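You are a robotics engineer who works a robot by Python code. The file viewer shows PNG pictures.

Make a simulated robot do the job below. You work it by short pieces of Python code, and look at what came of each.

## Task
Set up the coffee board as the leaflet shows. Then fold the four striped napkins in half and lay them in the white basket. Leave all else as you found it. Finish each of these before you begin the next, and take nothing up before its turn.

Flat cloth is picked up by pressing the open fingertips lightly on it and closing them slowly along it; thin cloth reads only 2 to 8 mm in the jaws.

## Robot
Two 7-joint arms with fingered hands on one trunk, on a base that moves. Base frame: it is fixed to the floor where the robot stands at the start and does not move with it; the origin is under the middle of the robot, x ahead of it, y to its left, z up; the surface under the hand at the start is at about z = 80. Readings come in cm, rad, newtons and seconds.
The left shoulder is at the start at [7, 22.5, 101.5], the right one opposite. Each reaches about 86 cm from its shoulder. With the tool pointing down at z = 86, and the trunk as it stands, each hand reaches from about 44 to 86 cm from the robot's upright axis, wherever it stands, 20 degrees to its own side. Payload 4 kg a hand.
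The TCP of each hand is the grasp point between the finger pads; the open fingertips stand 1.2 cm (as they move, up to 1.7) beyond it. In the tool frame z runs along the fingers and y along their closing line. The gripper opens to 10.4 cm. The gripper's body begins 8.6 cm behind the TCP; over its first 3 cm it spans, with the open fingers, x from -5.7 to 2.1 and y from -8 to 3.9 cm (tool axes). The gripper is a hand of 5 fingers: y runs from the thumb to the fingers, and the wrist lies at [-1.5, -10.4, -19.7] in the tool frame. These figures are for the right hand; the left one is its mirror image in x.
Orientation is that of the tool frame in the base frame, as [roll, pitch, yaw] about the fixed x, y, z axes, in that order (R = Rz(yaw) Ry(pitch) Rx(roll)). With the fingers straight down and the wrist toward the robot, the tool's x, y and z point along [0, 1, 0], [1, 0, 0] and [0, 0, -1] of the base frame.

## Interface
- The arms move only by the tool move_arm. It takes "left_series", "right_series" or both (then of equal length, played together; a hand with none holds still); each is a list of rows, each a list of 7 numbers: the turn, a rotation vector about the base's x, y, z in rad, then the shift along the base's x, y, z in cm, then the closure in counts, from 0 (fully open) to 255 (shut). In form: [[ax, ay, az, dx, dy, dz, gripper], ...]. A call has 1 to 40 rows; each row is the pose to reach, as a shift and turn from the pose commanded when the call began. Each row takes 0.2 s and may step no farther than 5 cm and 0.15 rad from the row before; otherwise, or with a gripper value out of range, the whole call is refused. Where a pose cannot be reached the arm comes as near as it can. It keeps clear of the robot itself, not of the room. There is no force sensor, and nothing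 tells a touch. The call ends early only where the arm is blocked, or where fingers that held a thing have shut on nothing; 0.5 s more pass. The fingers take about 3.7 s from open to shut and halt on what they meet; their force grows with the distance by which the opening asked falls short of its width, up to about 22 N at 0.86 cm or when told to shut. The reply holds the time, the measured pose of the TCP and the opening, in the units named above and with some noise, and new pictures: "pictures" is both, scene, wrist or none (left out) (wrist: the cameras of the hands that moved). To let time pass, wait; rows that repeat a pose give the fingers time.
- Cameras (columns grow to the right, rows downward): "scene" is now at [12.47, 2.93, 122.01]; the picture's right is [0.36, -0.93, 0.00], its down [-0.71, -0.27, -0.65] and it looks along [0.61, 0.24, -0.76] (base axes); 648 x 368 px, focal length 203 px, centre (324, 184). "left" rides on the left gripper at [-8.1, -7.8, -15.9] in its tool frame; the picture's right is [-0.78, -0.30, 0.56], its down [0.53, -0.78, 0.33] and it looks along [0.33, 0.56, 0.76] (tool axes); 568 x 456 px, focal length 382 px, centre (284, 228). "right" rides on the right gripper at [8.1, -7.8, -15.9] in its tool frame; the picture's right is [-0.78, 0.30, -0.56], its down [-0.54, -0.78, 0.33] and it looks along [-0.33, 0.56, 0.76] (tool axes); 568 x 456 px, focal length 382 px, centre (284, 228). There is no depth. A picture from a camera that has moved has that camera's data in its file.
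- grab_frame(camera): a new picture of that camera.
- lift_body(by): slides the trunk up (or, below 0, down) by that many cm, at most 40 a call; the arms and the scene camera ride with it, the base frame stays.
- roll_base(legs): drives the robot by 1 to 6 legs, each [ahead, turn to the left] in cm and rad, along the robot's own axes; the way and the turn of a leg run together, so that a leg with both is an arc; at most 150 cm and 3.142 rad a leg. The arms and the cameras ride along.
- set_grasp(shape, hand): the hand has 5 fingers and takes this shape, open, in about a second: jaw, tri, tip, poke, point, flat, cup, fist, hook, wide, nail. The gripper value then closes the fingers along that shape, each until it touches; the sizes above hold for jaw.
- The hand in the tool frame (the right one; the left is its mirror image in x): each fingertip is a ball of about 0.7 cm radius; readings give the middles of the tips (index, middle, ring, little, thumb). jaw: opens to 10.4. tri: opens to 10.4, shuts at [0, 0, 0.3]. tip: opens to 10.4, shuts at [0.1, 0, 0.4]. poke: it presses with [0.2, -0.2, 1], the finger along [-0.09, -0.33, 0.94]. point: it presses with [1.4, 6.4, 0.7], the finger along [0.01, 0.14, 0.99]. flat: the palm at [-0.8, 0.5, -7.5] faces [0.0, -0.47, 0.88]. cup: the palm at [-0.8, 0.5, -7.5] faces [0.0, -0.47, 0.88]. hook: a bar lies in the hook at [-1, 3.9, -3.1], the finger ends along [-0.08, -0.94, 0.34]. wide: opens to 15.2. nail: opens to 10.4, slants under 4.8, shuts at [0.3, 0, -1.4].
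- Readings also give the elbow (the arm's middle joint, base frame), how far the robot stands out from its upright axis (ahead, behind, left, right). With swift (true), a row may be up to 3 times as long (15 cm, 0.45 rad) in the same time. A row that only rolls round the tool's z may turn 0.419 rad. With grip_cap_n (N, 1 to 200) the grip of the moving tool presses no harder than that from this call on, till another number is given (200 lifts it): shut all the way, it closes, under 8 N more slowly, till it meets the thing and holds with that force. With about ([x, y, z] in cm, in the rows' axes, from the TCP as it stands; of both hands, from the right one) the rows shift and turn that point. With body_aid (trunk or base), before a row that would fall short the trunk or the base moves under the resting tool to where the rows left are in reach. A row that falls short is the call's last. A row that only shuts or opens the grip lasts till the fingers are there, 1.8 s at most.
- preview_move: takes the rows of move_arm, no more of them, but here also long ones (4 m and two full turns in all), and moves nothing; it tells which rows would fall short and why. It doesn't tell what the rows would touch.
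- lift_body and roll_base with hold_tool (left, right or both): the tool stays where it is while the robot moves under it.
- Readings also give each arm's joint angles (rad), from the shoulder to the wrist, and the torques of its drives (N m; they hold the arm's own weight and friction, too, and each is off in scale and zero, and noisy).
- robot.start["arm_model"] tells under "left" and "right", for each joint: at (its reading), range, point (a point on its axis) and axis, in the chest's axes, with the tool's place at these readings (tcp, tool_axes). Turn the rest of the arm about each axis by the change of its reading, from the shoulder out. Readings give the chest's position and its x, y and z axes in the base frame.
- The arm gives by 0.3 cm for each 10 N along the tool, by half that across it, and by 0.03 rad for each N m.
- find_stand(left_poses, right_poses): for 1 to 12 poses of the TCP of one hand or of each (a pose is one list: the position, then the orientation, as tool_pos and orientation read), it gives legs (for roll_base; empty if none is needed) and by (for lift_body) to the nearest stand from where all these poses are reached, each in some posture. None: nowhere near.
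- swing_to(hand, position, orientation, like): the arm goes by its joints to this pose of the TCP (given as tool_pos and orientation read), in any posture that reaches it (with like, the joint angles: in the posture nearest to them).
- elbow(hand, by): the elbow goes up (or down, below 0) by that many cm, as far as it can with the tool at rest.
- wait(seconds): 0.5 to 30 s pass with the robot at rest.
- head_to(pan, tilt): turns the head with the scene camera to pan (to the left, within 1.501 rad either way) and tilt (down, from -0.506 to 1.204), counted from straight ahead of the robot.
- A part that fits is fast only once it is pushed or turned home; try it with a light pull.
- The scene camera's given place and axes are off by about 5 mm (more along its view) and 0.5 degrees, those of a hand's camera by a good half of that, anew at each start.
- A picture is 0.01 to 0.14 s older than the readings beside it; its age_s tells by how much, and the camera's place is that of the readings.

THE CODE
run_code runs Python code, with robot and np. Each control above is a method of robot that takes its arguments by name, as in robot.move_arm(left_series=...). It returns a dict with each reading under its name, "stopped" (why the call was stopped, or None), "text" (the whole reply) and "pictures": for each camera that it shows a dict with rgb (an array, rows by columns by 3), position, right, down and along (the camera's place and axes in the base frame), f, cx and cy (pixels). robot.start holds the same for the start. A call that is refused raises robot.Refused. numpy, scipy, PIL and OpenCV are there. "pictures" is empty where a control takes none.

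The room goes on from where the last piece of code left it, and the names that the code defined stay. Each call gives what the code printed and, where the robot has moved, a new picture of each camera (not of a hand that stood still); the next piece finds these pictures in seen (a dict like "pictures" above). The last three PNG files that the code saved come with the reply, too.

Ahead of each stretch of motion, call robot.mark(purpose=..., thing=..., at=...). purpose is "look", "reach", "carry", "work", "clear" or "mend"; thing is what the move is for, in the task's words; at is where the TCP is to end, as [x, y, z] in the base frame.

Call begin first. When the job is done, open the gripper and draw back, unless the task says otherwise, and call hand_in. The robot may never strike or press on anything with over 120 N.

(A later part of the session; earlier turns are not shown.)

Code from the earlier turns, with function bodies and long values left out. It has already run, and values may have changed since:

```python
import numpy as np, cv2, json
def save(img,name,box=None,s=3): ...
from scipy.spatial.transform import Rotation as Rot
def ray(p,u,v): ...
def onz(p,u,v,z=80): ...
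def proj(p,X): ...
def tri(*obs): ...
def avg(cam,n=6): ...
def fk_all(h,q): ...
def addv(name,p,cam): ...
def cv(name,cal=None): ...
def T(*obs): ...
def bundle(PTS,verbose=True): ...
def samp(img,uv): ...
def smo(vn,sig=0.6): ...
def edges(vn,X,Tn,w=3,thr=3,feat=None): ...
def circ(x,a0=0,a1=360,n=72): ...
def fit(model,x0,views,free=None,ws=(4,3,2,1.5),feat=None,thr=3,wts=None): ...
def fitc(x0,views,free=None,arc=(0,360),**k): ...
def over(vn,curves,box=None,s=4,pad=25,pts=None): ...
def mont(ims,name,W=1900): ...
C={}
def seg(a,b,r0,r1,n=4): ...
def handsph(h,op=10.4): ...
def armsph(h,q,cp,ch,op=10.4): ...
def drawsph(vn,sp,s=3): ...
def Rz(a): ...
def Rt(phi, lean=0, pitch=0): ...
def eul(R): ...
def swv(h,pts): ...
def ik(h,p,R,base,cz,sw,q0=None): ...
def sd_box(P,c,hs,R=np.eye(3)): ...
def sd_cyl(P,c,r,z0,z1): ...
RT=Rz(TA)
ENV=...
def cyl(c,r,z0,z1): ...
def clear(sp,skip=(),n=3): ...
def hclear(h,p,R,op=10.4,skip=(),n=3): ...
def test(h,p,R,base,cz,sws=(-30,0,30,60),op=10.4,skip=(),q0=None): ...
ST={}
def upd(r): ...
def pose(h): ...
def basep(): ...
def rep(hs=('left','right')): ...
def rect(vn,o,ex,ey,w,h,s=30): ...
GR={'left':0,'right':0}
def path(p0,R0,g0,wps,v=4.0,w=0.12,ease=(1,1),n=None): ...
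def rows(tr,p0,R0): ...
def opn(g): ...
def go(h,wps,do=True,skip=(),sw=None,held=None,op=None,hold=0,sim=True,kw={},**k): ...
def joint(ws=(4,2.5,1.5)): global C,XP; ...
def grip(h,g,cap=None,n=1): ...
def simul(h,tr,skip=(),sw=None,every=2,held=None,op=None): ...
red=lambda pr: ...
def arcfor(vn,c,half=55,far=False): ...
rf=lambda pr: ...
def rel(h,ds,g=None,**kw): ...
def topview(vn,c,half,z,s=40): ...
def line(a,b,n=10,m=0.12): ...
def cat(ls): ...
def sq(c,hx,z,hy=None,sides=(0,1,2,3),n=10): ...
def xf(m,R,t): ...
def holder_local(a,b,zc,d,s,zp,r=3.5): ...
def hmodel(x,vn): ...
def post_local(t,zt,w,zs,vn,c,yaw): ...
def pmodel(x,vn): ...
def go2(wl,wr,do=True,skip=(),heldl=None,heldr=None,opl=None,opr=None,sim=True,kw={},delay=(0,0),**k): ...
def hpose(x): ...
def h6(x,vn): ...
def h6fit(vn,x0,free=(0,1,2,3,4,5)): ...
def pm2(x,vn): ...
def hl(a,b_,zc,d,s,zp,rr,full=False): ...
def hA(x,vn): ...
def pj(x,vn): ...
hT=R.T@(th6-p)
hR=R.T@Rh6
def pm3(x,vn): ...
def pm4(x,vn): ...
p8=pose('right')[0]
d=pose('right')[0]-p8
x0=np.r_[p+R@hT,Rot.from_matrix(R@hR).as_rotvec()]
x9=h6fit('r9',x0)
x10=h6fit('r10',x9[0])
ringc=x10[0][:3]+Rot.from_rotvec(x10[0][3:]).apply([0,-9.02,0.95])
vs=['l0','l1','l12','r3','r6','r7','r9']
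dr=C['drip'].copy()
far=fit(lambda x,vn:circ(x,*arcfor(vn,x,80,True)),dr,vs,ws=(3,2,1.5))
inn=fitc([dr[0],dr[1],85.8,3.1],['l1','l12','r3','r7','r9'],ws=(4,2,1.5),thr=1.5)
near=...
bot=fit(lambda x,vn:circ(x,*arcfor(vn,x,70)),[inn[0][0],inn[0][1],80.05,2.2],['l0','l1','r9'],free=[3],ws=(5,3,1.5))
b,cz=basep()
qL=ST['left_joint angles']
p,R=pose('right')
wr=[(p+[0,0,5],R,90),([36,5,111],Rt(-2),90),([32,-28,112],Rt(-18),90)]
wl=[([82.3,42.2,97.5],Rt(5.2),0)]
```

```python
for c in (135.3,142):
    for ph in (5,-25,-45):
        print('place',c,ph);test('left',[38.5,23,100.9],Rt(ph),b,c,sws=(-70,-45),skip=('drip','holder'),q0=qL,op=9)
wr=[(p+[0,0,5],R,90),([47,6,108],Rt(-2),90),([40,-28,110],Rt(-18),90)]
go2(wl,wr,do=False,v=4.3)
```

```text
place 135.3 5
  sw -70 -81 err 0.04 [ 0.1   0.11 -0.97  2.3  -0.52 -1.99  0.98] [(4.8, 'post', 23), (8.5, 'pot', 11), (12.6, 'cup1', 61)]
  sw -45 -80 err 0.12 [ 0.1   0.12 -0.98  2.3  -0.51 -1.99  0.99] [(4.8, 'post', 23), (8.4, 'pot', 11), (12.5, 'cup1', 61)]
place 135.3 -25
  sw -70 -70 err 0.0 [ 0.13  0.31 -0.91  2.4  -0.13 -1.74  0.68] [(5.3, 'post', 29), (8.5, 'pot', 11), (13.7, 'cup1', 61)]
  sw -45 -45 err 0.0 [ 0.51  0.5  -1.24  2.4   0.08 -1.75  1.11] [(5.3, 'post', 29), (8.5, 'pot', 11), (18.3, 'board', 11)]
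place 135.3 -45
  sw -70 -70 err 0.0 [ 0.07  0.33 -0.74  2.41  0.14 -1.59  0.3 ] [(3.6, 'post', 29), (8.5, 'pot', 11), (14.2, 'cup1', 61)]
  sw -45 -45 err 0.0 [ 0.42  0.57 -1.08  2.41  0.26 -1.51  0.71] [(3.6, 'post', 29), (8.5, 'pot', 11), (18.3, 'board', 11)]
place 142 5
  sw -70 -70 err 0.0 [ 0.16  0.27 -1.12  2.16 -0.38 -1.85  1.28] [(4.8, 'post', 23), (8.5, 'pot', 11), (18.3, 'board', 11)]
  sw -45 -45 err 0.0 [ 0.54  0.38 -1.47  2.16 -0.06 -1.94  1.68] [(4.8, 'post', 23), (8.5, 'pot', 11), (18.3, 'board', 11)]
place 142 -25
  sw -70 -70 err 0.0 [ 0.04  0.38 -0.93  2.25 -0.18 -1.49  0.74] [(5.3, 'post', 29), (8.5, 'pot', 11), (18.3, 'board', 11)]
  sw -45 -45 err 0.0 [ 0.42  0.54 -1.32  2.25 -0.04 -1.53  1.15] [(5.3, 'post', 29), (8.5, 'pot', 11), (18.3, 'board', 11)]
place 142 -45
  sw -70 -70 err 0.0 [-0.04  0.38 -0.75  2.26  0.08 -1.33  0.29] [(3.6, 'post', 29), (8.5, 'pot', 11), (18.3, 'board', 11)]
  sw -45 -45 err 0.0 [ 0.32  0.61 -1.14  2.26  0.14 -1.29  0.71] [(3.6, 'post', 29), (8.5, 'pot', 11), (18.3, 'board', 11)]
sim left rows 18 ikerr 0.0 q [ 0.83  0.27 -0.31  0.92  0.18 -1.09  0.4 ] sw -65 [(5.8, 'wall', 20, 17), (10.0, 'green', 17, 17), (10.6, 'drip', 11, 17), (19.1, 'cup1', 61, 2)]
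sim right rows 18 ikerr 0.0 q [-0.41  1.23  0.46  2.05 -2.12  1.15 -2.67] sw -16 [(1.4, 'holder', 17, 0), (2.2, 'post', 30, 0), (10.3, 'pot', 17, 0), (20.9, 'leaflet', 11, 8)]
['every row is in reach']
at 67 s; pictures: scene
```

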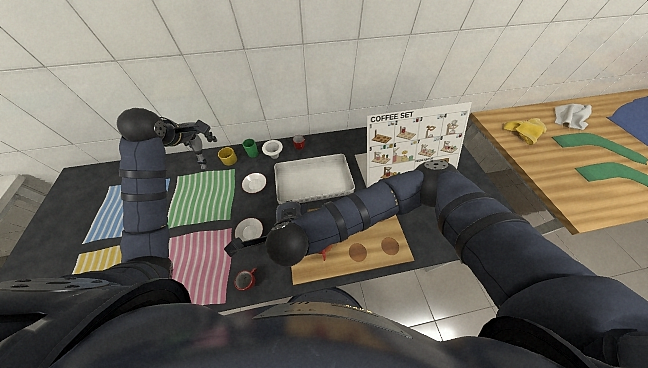

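```python
robot.mark(purpose='reach',thing='white dripper',at=[83,41.8,85.75])
wl=[([82.8,41.9,97.5],Rt(5.2),0)]
go2(wl,wr,v=4.3,sim=False)
upd(robot.lift_body(by=-7));rep(['left']);print(ST['left_fingertips'])
addv('l13',avg('left',6),'left');addv('s7',avg('scene',4),'scene')
d1=fit(lambda x,vn:circ(x,*arcfor(vn,x,90,True)),C['drip'],['l13'],free=[0,1],ws=(4,2,1.5));d2=fitc([83.01,41.8,85.76,3.13],['l13'],free=[0,1],ws=(4,2,1.5),thr=1.5);print(d1,d2)
print(fitc([83.01,41.8,85.76,3.13],['l13','l12','l1'],ws=(3,2,1.5),thr=1.5))
mont([over('l13',[circ(C['drip'],n=48)[0]],box=[100,100,568,456],s=3)],'m.png')
```

```text
off left [-0.07  0.03  0.  ] [ 0.02 -0.2   0.03]
off right [ 0.11 -0.01 -0.03] [ 0.21 -0.28  0.19]
t 71.4 stopped None base [ 4.55 25.75 -0.19] cz 135.24
left [82.73 41.93 97.5 ] phi 5.2 z [ 0.  0. -1.] w 9.89 q [ 0.83  0.19 -0.14  0.9   0.05 -1.09  0.3 ] elb [41.6, 47.6, 114.8] sw -76
   tq [19.23, 2.4, 1.52, 6.37, -0.2, 0.82, 0.05] [(5.5, 'wall', 20), (10.3, 'green', 17), (10.7, 'drip', 11)]
right [ 40.11 -28.01 109.97] phi -17.8 z [ 0.  0. -1.] w 7.02 q [ 1.41  1.68 -1.6   2.05 -2.03  0.83 -2.47] elb [-0.7, -29.7, 135.5] sw 7
   tq [4.05, 2.46, 9.8, -1.4, -0.24, -0.42, 0.16] [(29.0, 'table', 11), (30.3, 'leaflet', 5), (33.1, 'board', 30)]
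t 72.8 stopped None base [ 4.55 25.77 -0.19] cz 128.25
left [82.8  41.93 90.6 ] phi 5.2 z [ 0.01 -0.   -1.  ] w 9.89 q [ 0.83  0.19 -0.15  0.89  0.05 -1.09  0.31] elb [41.6, 47.7, 107.8] sw -76
   tq [18.47, 1.63, 1.47, 6.37, -0.26, 0.84, 0.05] [(3.8, 'drip', 11), (5.0, 'green', 17), (5.5, 'wall', 20)]
[[-0.91, 5.7, 0.26], [0.96, 5.83, 0.34], [2.48, -0.75, -5.61], [3.57, -0.83, -6.26], [0.01, -5.84, 0.02]]
(array([82.84, 41.79, 85.76,  4.64]), 0.09, 56) (array([82.86, 41.79, 85.76,  3.13]), 0.11, 74)
(array([82.79, 41.7 , 86.  ,  3.1 ]), 0.17, 199)
at 73 s; pictures: scene, right, left, m.png
```

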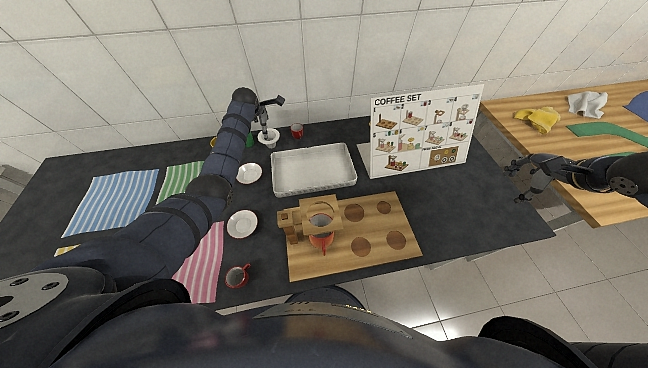

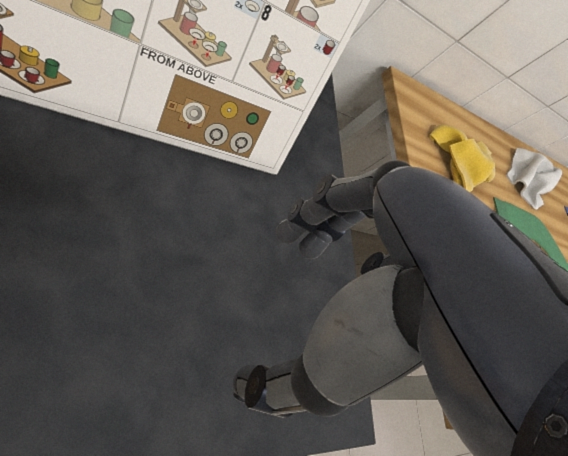

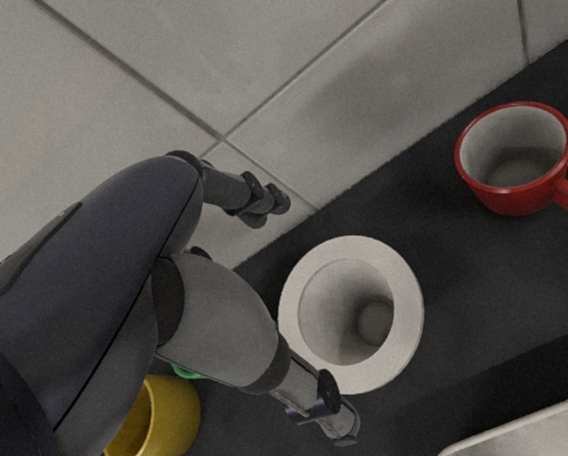

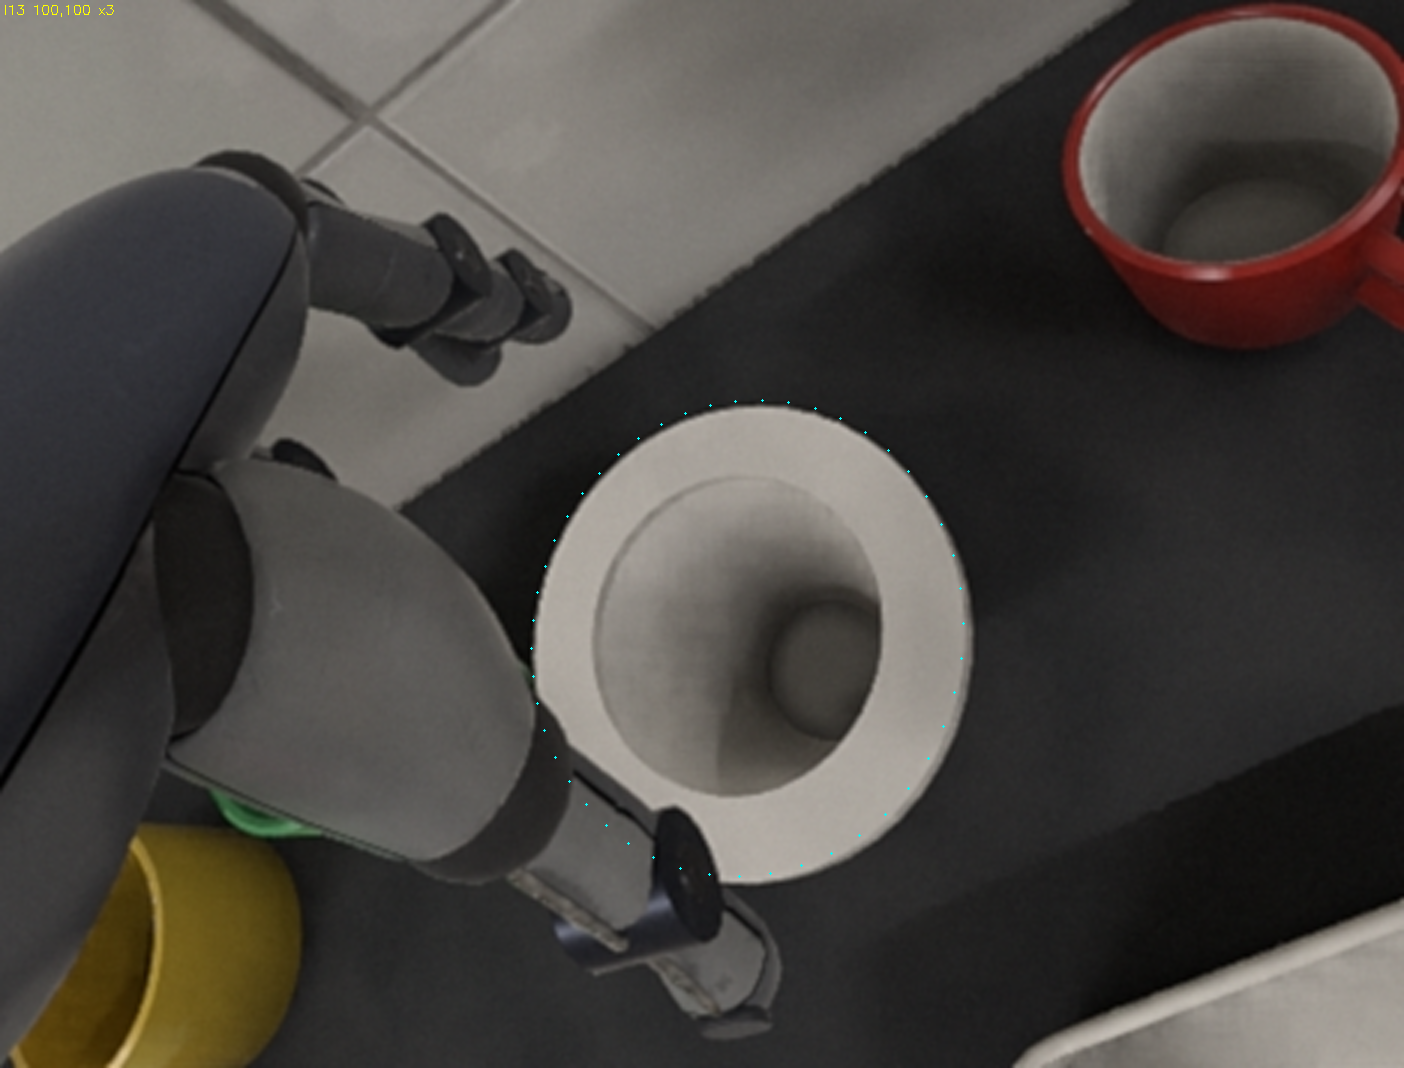

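```python
go('left',[([82.84,41.75,87.5],Rt(5.2),0),([82.84,41.75,85.65],Rt(5.2),0)],v=1.8,skip=('drip',))
grip('left',255,cap=10)
addv('l14',avg('left',4),'left')
def circ6(x,r,dz=0,a0=0,a1=360,n=48):
    R=Rot.from_rotvec([x[3],x[4],0]).as_matrix();return xf(circ([0,0,dz,r],a0,a1,n),R,np.array(x[:3]))
dm=lambda x,vn:cat([circ6(x,4.64,0,-150,60),circ6(x,3.13,0,-150,60)])
d14=fit(dm,[82.84,41.78,85.8,0,0],['l14'],ws=(6,4,2,1.5),thr=1.5);print(d14,np.degrees(d14[0][3:]))
mont([over('l14',[dm(d14[0],0)[0]],box=[100,100,568,456],s=3)],'m.png')
```

```text
sim left rows 5 ikerr 0.0 q [ 0.84  0.17 -0.16  0.73  0.04 -0.93  0.32] sw -76 [(1.3, 'basket', 30, 4), (3.0, 'green', 22, 4), (4.6, 'table', 11, 4), (5.3, 'wall', 20, 0)]
off [-0.05 -0.01 -0.12] [0.09 0.33 0.03]
t 74.2 stopped None base [ 4.56 25.75 -0.19] cz 128.26
left [82.79 41.74 85.53] phi 5.2 z [-0.01  0.   -1.  ] w 9.89 q [ 0.84  0.17 -0.15  0.72  0.04 -0.93  0.32] elb [41.7, 46.9, 107.9] sw -76
   tq [19.34, 1.56, 0.95, 6.5, -0.29, 0.8, 0.07] [(0.0, 'drip', 5), (1.4, 'basket', 30), (2.9, 'green', 22)]
grip 255 w 9.04 [[-0.92, 5.2, 0.55], [0.89, 4.71, 0.38], [2.49, -0.69, -6.13], [3.55, -0.73, -6.62], [-0.01, -5.13, 0.38]] [82.8, 41.74, 85.55] t 75.9 None
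(array([83.  , 41.87, 85.65,  0.03, -0.04]), 0.15, 87) [ 1.66 -2.07]
at 76 s; pictures: scene, left, m.png
```

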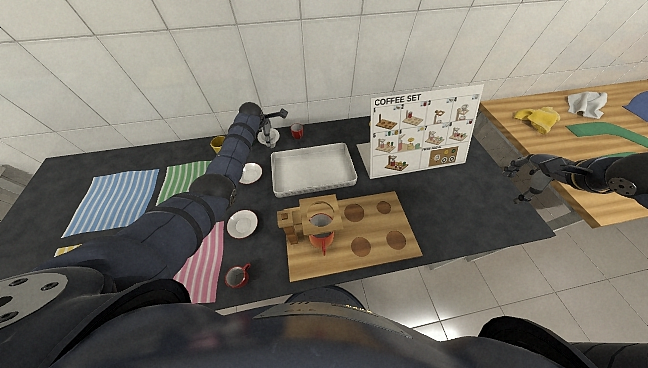

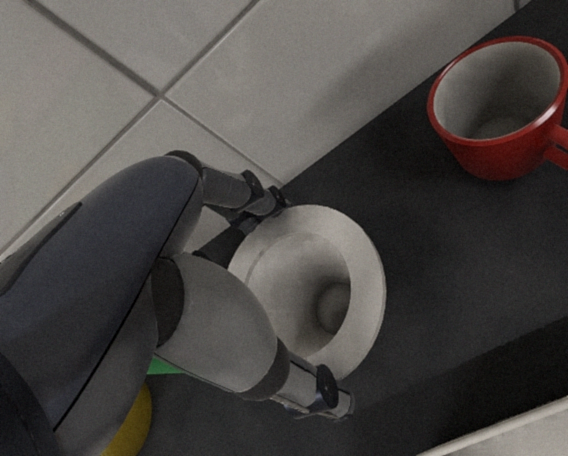

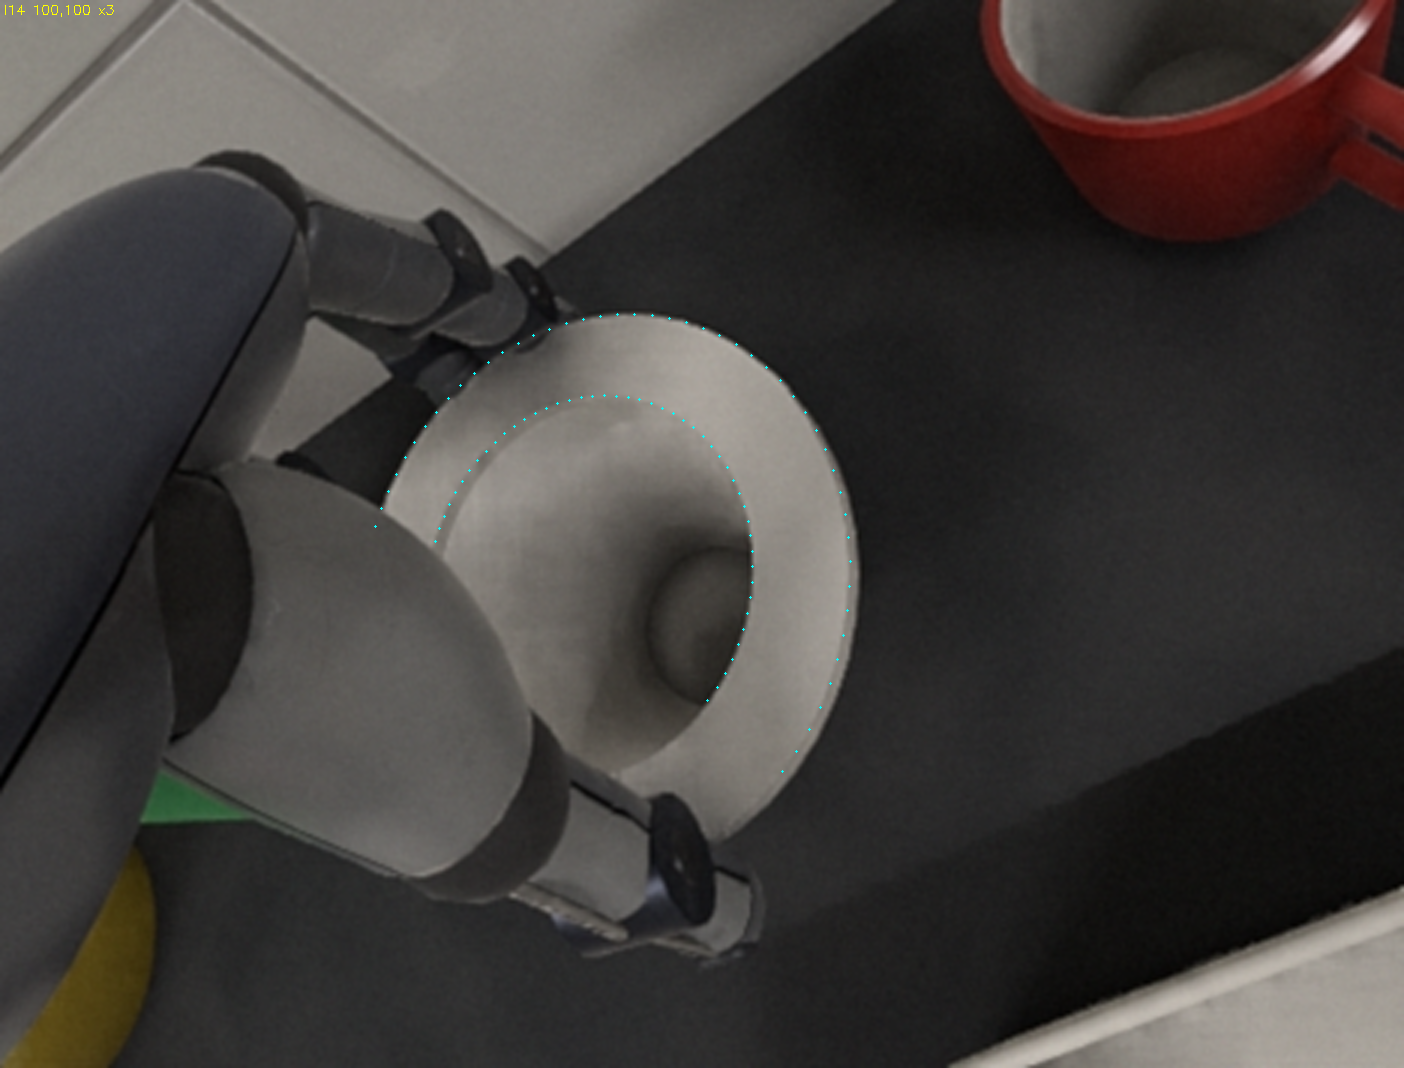

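```python
robot.mark(purpose='carry',thing='white dripper',at=[38.5,23,100.6])
upd(robot.lift_body(by=14));rep(['left']);print(ST['left_fingertips'])
addv('l15',avg('left',4),'left');addv('s8',avg('scene',4),'scene')
p,R=pose('left')
d15=fit(dm,np.r_[d14[0][:2],d14[0][2]+p[2]-85.55,d14[0][3:]],['l15'],ws=(8,4,2,1.5),thr=1.5);print(d15,np.degrees(d15[0][3:]),R.T@(d15[0][:3]-p))
ENV.pop('drip')
mont([over('l15',[dm(d15[0],0)[0]],box=[100,100,568,456],s=3)],'m.png')
dT=R.T@(d15[0][:3]-p)
heldD=np.array([list(dT+[0,0,3.7])+[2.6]]+[list(dT+[3.9*np.cos(a),3.9*np.sin(a),0.2])+[0.8] for a in np.arange(6)*1.047])
Rd=Rt(-3);pd=np.r_[ringc[:2],ringc[2]+7.2]-Rd@dT
wp=[([62,30,107],Rt(0),None),(pd+[4,0.5,1],Rd,None),(pd,Rd,None)]
go('left',wp,do=False,held=heldD,op=9,v=3.5)
```

```text
t 78.2 stopped None base [ 4.62 25.73 -0.19] cz 142.31
left [82.79 41.7  99.45] phi 5.2 z [-0.01  0.   -1.  ] w 8.97 q [ 0.84  0.17 -0.15  0.72  0.04 -0.93  0.32] elb [41.7, 46.8, 122.0] sw -76
   tq [19.38, 2.36, 1.02, 7.34, -0.28, 0.74, 0.04] [(5.6, 'wall', 20), (12.1, 'green', 17), (12.6, 'drip', 11)]
[[-0.8, 5.17, 0.52], [0.96, 4.51, 0.37], [2.51, -0.51, -6.5], [3.69, -0.5, -6.98], [-0.01, -5.13, 0.38]]
(array([82.75, 41.76, 99.82,  0.13, -0.04]), 0.28, 78) [ 7.3  -2.09] [ 0.06 -0.03 -0.37]
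sim left rows 17 ikerr 0.0 q [ 0.11  0.2  -0.99  2.31 -0.4  -1.89  0.97] sw -76 [(0.6, 'holder', 69, 16), (5.4, 'post', 69, 16), (6.7, 'wall', 20, 0), (9.1, 'pot', 69, 16)]
every row is in reach
at 78 s; pictures: scene, right, left, m.png
```

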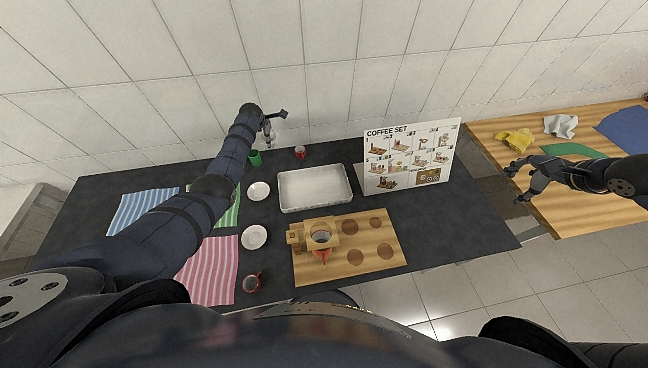

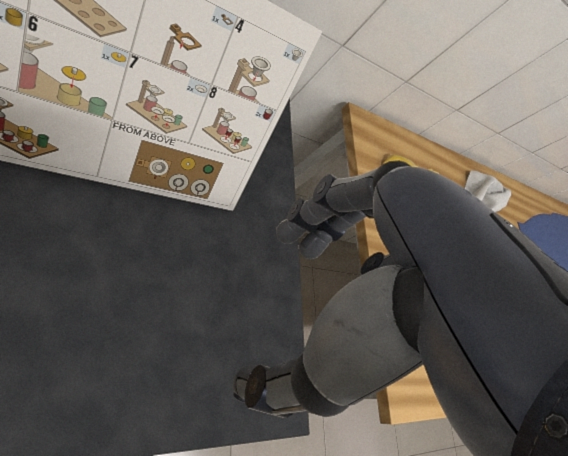

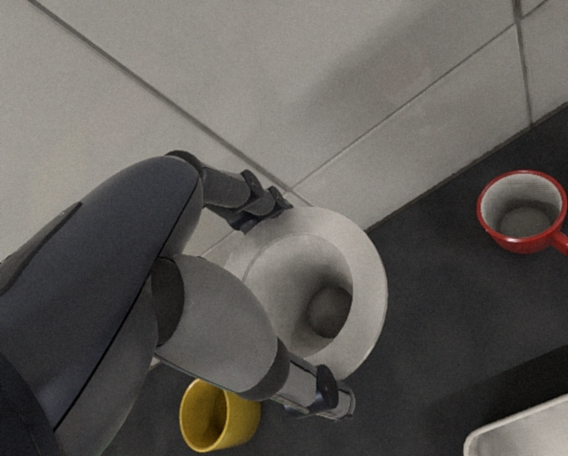

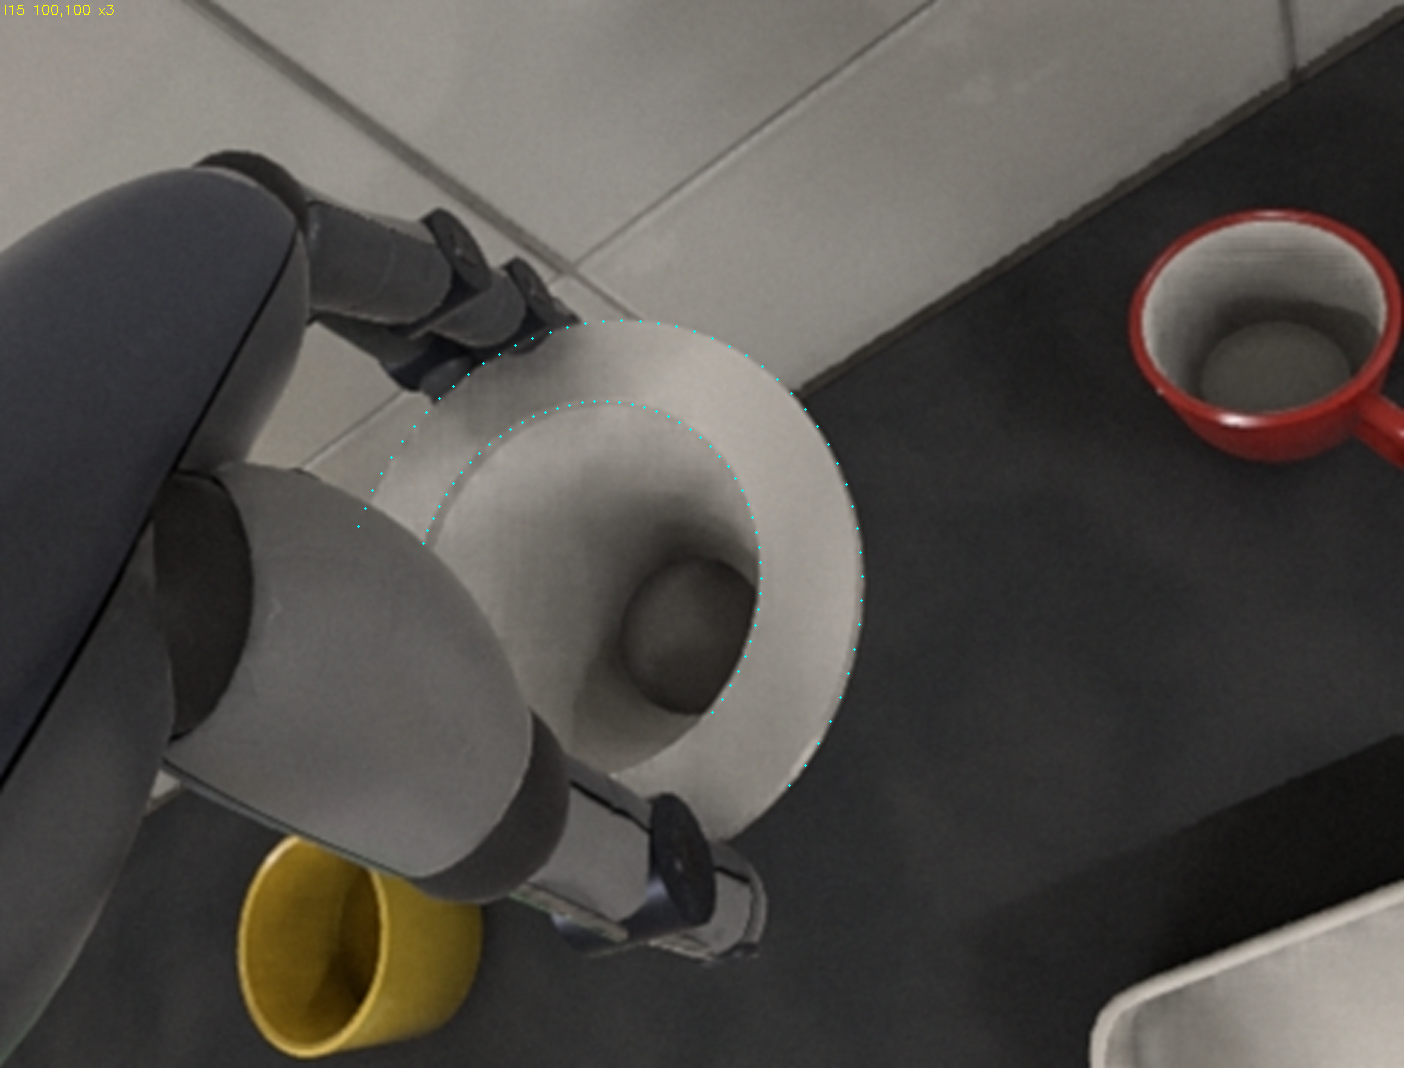

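```python
dR=R.T@Rot.from_rotvec([*d15[0][3:5],0]).as_matrix()
def level(R,up_t):
    u=R@up_t;ax=np.cross(u,[0,0,1.]);return Rot.from_rotvec(ax/np.linalg.norm(ax)*np.arccos(np.clip(u[2],-1,1))).as_matrix()@R
Rd=level(Rt(-3),dR[:,2]);pd=np.r_[ringc[:2],ringc[2]+7.6]-Rd@dT
wp=[([62,30,107],level(Rt(0),dR[:,2]),None),(pd+[4,0.5,0.8],Rd,None),(pd,Rd,None)]
pv=robot.preview_move(left_series=rows(path(*pose('left'),255,wp,v=3.5),*pose('left')));print(pv['text'][:200])
assert 'every row is in reach' in pv['text']
go('left',wp,held=heldD,op=9,v=3.5);print(ST['left_fingertips'])
addv('l16',avg('left',4),'left')
p,R=pose('left');rv=Rot.from_matrix(R@dR).as_rotvec()
d16=fit(dm,np.r_[p+R@dT,0,0],['l16'],ws=(8,4,2,1.5),thr=1.5);print(d16,np.degrees(d16[0][3:]),R.T@(d16[0][:3]-p))
mont([over('l16',[dm(d16[0],0)[0],circ(np.r_[ringc,3.57],n=40)[0],xf(cat(sq((0,0),5,0)),Rz(0.09),ringc)[0]],box=[100,100,568,456],s=3)],'m.png')
```

```text
every row is in reach
left fingertips at the last pose, as now bent (base frame): [[43.5, 21.8, 106.3], [43.0, 23.5, 106.2], [38.5, 26.2, 113.2], [38.6, 27.4, 113.5], [33.4, 23.1, 106.9]]
sim left rows 17 ikerr 0.0 q [ 0.07  0.23 -0.89  2.36 -0.27 -1.82  1.  ] sw -76 [(1.0, 'holder', 69, 16), (5.5, 'post', 70, 16), (6.6, 'wall', 20, 0), (9.6, 'pot', 69, 16)]
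off [-0.02  0.06  0.11] [-0.03 -0.06  0.08]
t 82.2 stopped None base [ 4.57 25.76 -0.19] cz 142.25
left [ 38.51  22.94 106.99] phi -3.1 z [-0.06 -0.12 -0.99] w 8.83 q [ 0.04  0.2  -0.86  2.36 -0.29 -1.81  0.95] elb [19.2, 51.1, 109.7] sw -79
   tq [5.44, -2.6, 1.35, 5.56, -0.5, 0.54, 0.03] [(5.5, 'holder', 11), (7.9, 'post', 17), (14.1, 'pot', 11)]
[[-0.8, 5.17, 0.52], [0.89, 4.35, 0.43], [2.51, -0.51, -6.5], [3.69, -0.5, -6.98], [-0.01, -5.13, 0.38]]
(array([ 38.67,  23.1 , 107.1 ,   0.04,  -0.01]), 0.18, 81) [ 2.31 -0.4 ] [ 0.15  0.15 -0.14]
at 82 s; pictures: scene, left, m.png
```

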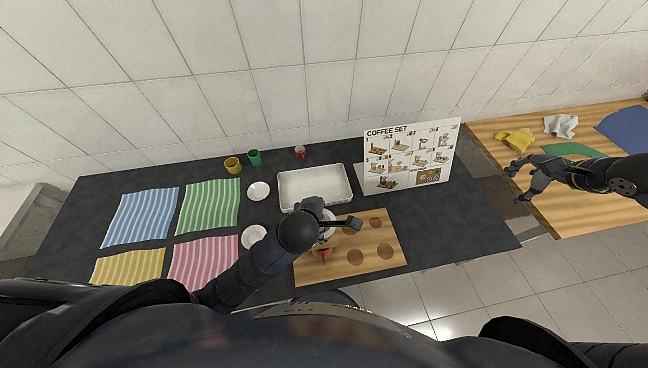

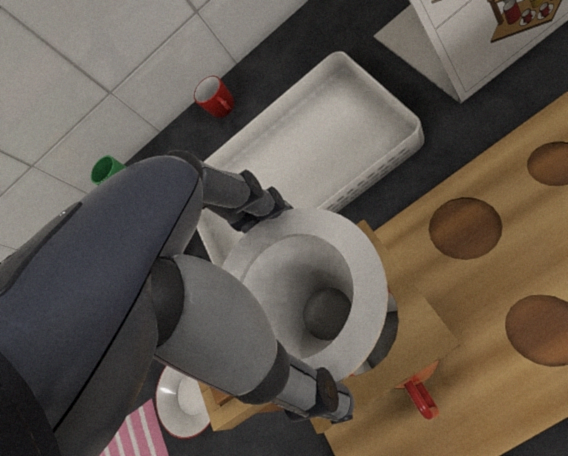

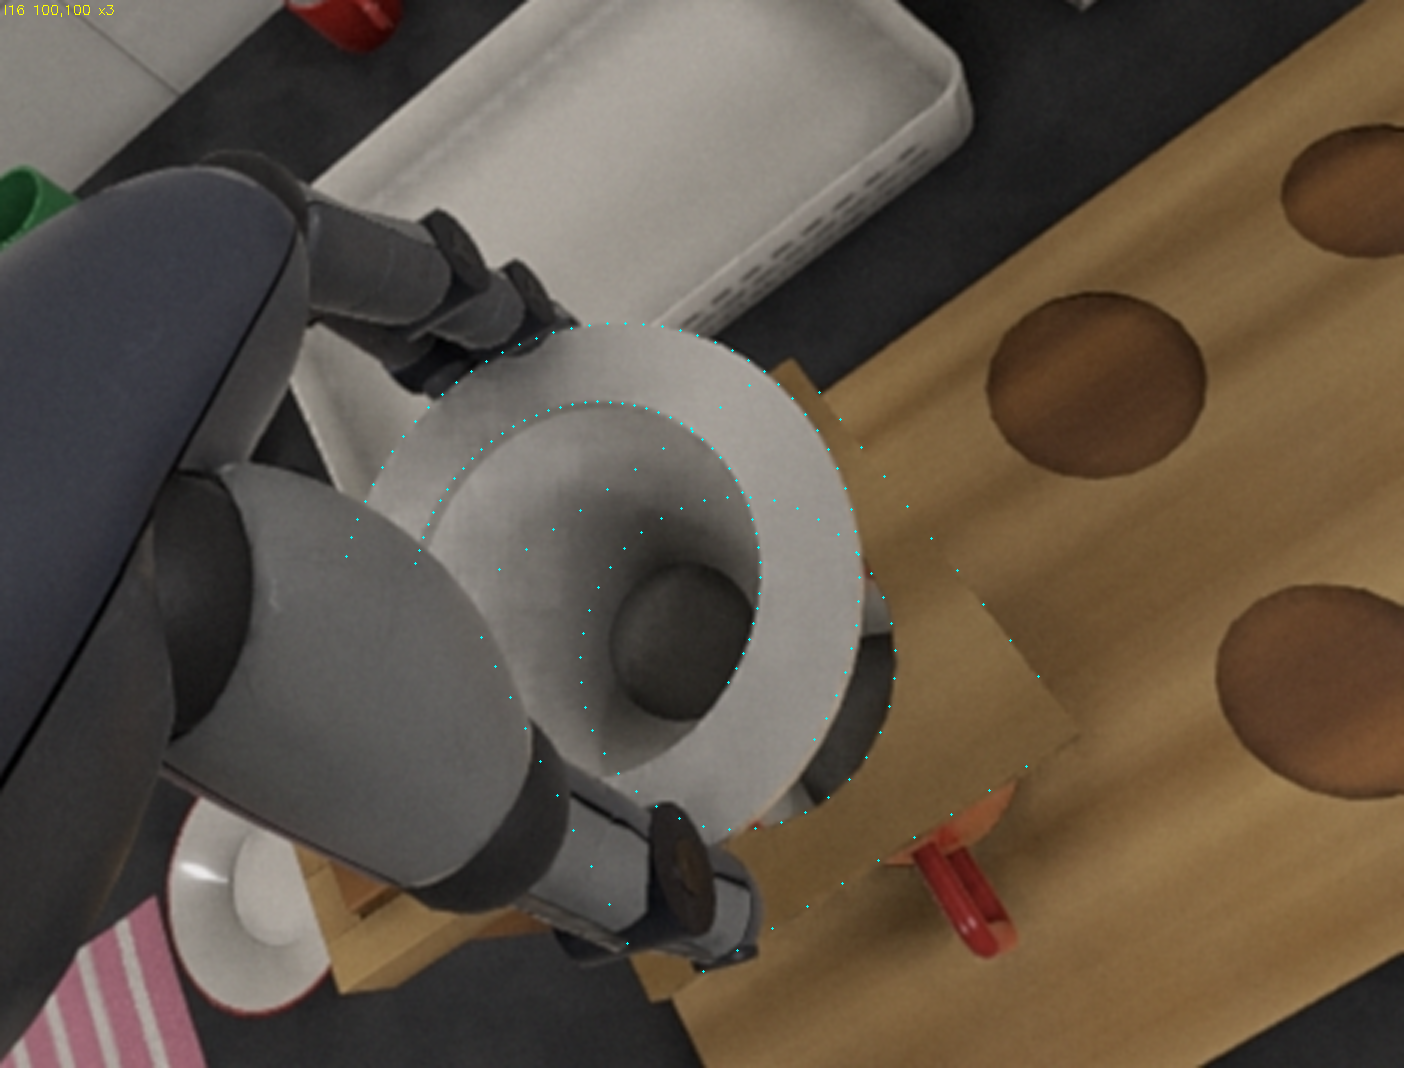

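```python
p,R=pose('left')
t=np.array([p[0]-0.08,p[1]-0.07,101.08])
go('left',[(t+[0,0,2],R,None),(t,R,None)],v=1.5,sim=False)
addv('l17',avg('left',2),'left')
robot.mark(purpose='clear',thing='white dripper',at=[38.4,22.9,107])
rw=[[0,0,0,0,0,0,g] for g in (42,34,26,18,10,0,0)]
upd(robot.move_arm(left_series=rw));GR['left']=0;rep(['left']);print(ST['left_fingertips'])
addv('l18',avg('left',4),'left')
d18=fit(dm,np.r_[ringc+[0,0,0.46],0.035,0],['l18'],ws=(8,4,2,1.5),thr=1.5);print(d18,np.degrees(d18[0][3:]),ringc)
mont([over('l17',[dm(d18[0],0)[0]],box=[150,150,500,456],s=2),over('l18',[dm(d18[0],0)[0]],box=[150,150,500,456],s=3)],'m.png')
```

```text
off [-0.02  0.    0.13] [-0.01 -0.17  0.02]
t 83.9 stopped None base [ 4.5  25.76 -0.19] cz 142.34
left [ 38.41  22.87 101.21] phi -3.1 z [-0.06 -0.12 -0.99] w 8.92 q [-0.03  0.27 -0.88  2.23 -0.32 -1.6   1.04] elb [17.2, 53.8, 110.1] sw -79
   tq [2.49, -1.28, 0.57, 4.89, -0.31, 0.31, 0.1] [(-0.2, 'holder', 11), (5.5, 'post', 23), (8.4, 'pot', 11)]
t 88.3 stopped None base [ 4.55 25.75 -0.19] cz 142.33
left [ 38.4   22.87 101.07] phi -3.1 z [-0.06 -0.12 -0.99] w 10.37 q [-0.03  0.27 -0.88  2.23 -0.31 -1.6   1.03] elb [17.2, 53.8, 110.1] sw -79
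   tq [4.09, -1.43, 1.18, 6.14, -0.59, 0.51, 0.05] [(0.1, 'holder', 5), (6.0, 'post', 18), (8.3, 'pot', 11)]
[[-0.72, 5.78, 0.32], [0.9, 5.87, 0.41], [2.46, -0.72, -5.64], [3.75, -0.81, -6.25], [0.06, -5.85, 0.15]]
(array([38.5 , 22.89, 99.79,  0.06,  0.  ]), 0.15, 98) [3.46 0.26] [38.53 22.99 99.64]
at 88 s; pictures: scene, left, m.png
```

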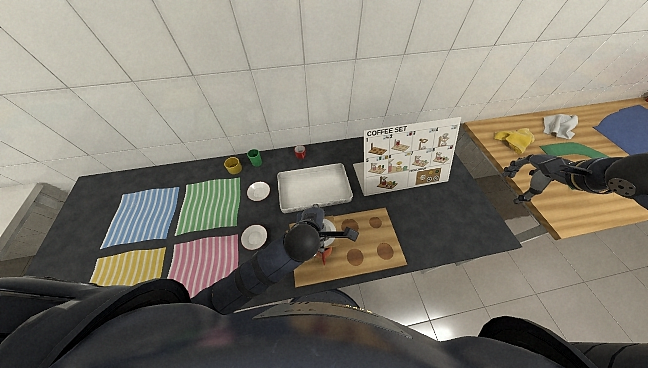

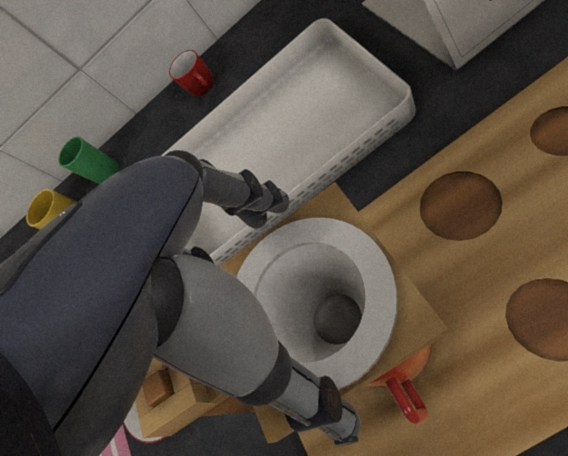

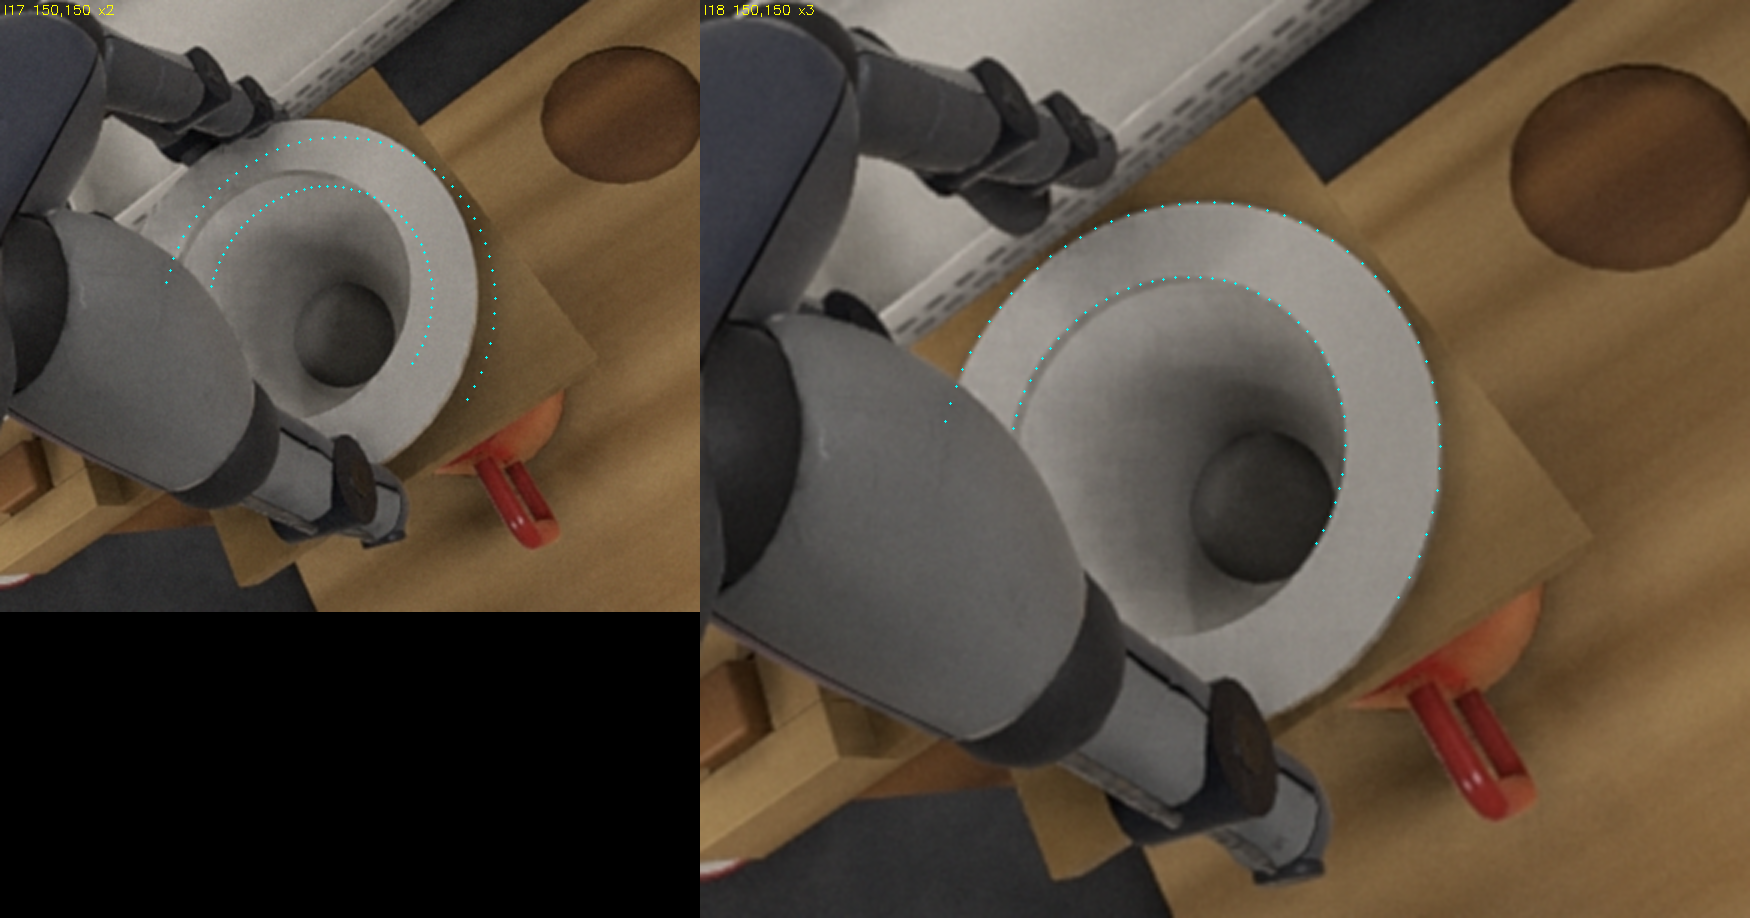

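```python
ENV['dripB']=cyl([38.5,22.9],4.7,94,100.1)
robot.mark(purpose='reach',thing='green beaker',at=[84.9,52.1,85.5])
p,R=pose('left')
wp=[(p+[0.5,0,4],R,0),([60,36,108],Rt(3),30),([84.8,52.1,110],Rt(8),60)]
pv=robot.preview_move(left_series=rows(path(*pose('left'),0,wp,v=4.2),*pose('left')));assert 'every row is in reach' in pv['text'],pv['text']
go('left',wp,v=4.2)
addv('l19',avg('left',4),'left');addv('s9',avg('scene',4),'scene')
upd(robot.lift_body(by=-18));rep(['left']);print(ST['left_fingertips'])
addv('l20',avg('left',6),'left')
print(fitc(C['green'],['l20'],free=[0,1],ws=(4,2,1.5)),fitc(C['green'],['l20','l12','l1','l18'],ws=(3,2,1.5)))
def gfeat(pr): return 200*(pr[...,1]-pr[...,0])/(pr.sum(-1)+20)
gb=fit(lambda x,vn:circ(x,*arcfor(vn,x,70)),[84.89,52.11,80.05,2.35],['l0','l1','l12','l20'],free=[3],feat=gfeat,thr=1,ws=(5,3,1.5));print(gb)
mont([over('l20',[circ(C['green'],n=36)[0],circ(gb[0],n=24)[0]],box=[100,100,568,456],s=3)],'m.png')
```

```text
sim left rows 16 ikerr 0.0 q [ 0.93  0.31 -0.01  0.83  0.11 -1.14  0.14] sw -79 [(1.4, 'dripB', 11, 0), (1.4, 'holder', 11, 0), (2.8, 'wall', 2, 15), (6.5, 'post', 23, 0)]
off [ 0.05 -0.02  0.03] [-0.13  0.07 -0.31]
t 92.0 stopped None base [ 4.55 25.76 -0.19] cz 142.22
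left [ 84.85  52.08 110.03] phi 7.7 z [-0. -0. -1.] w 8.07 q [ 0.96  0.42 -0.3   0.82  0.34 -1.11  0.26] elb [43.5, 54.5, 126.4] sw -62
   tq [18.5, 4.01, 2.22, 6.09, -0.33, 0.77, 0.09] [(2.8, 'wall', 2), (21.3, 'green', 11), (25.2, 'yellow', 17)]
t 94.6 stopped None base [ 4.53 25.78 -0.19] cz 124.28
left [84.82 52.17 92.06] phi 7.7 z [ 0.  0. -1.] w 8.07 q [ 0.96  0.43 -0.32  0.83  0.35 -1.11  0.27] elb [43.5, 54.8, 108.5] sw -60
   tq [18.57, 3.36, 2.82, 5.57, -0.24, 0.88, 0.07] [(2.8, 'wall', 2), (3.7, 'green', 11), (8.9, 'yellow', 17)]
[[-0.75, 4.75, 0.4], [0.87, 4.65, 0.39], [2.46, -0.72, -5.64], [3.59, -0.76, -6.23], [0.06, -4.81, 0.33]]
(array([84.77, 52.02, 87.61,  2.49]), 0.46, 65) (array([84.78, 52.  , 87.67,  2.46]), 0.22, 272)
(array([84.89, 52.11, 80.05,  2.34]), 0.17, 220)
at 95 s; pictures: scene, right, left, m.png
```

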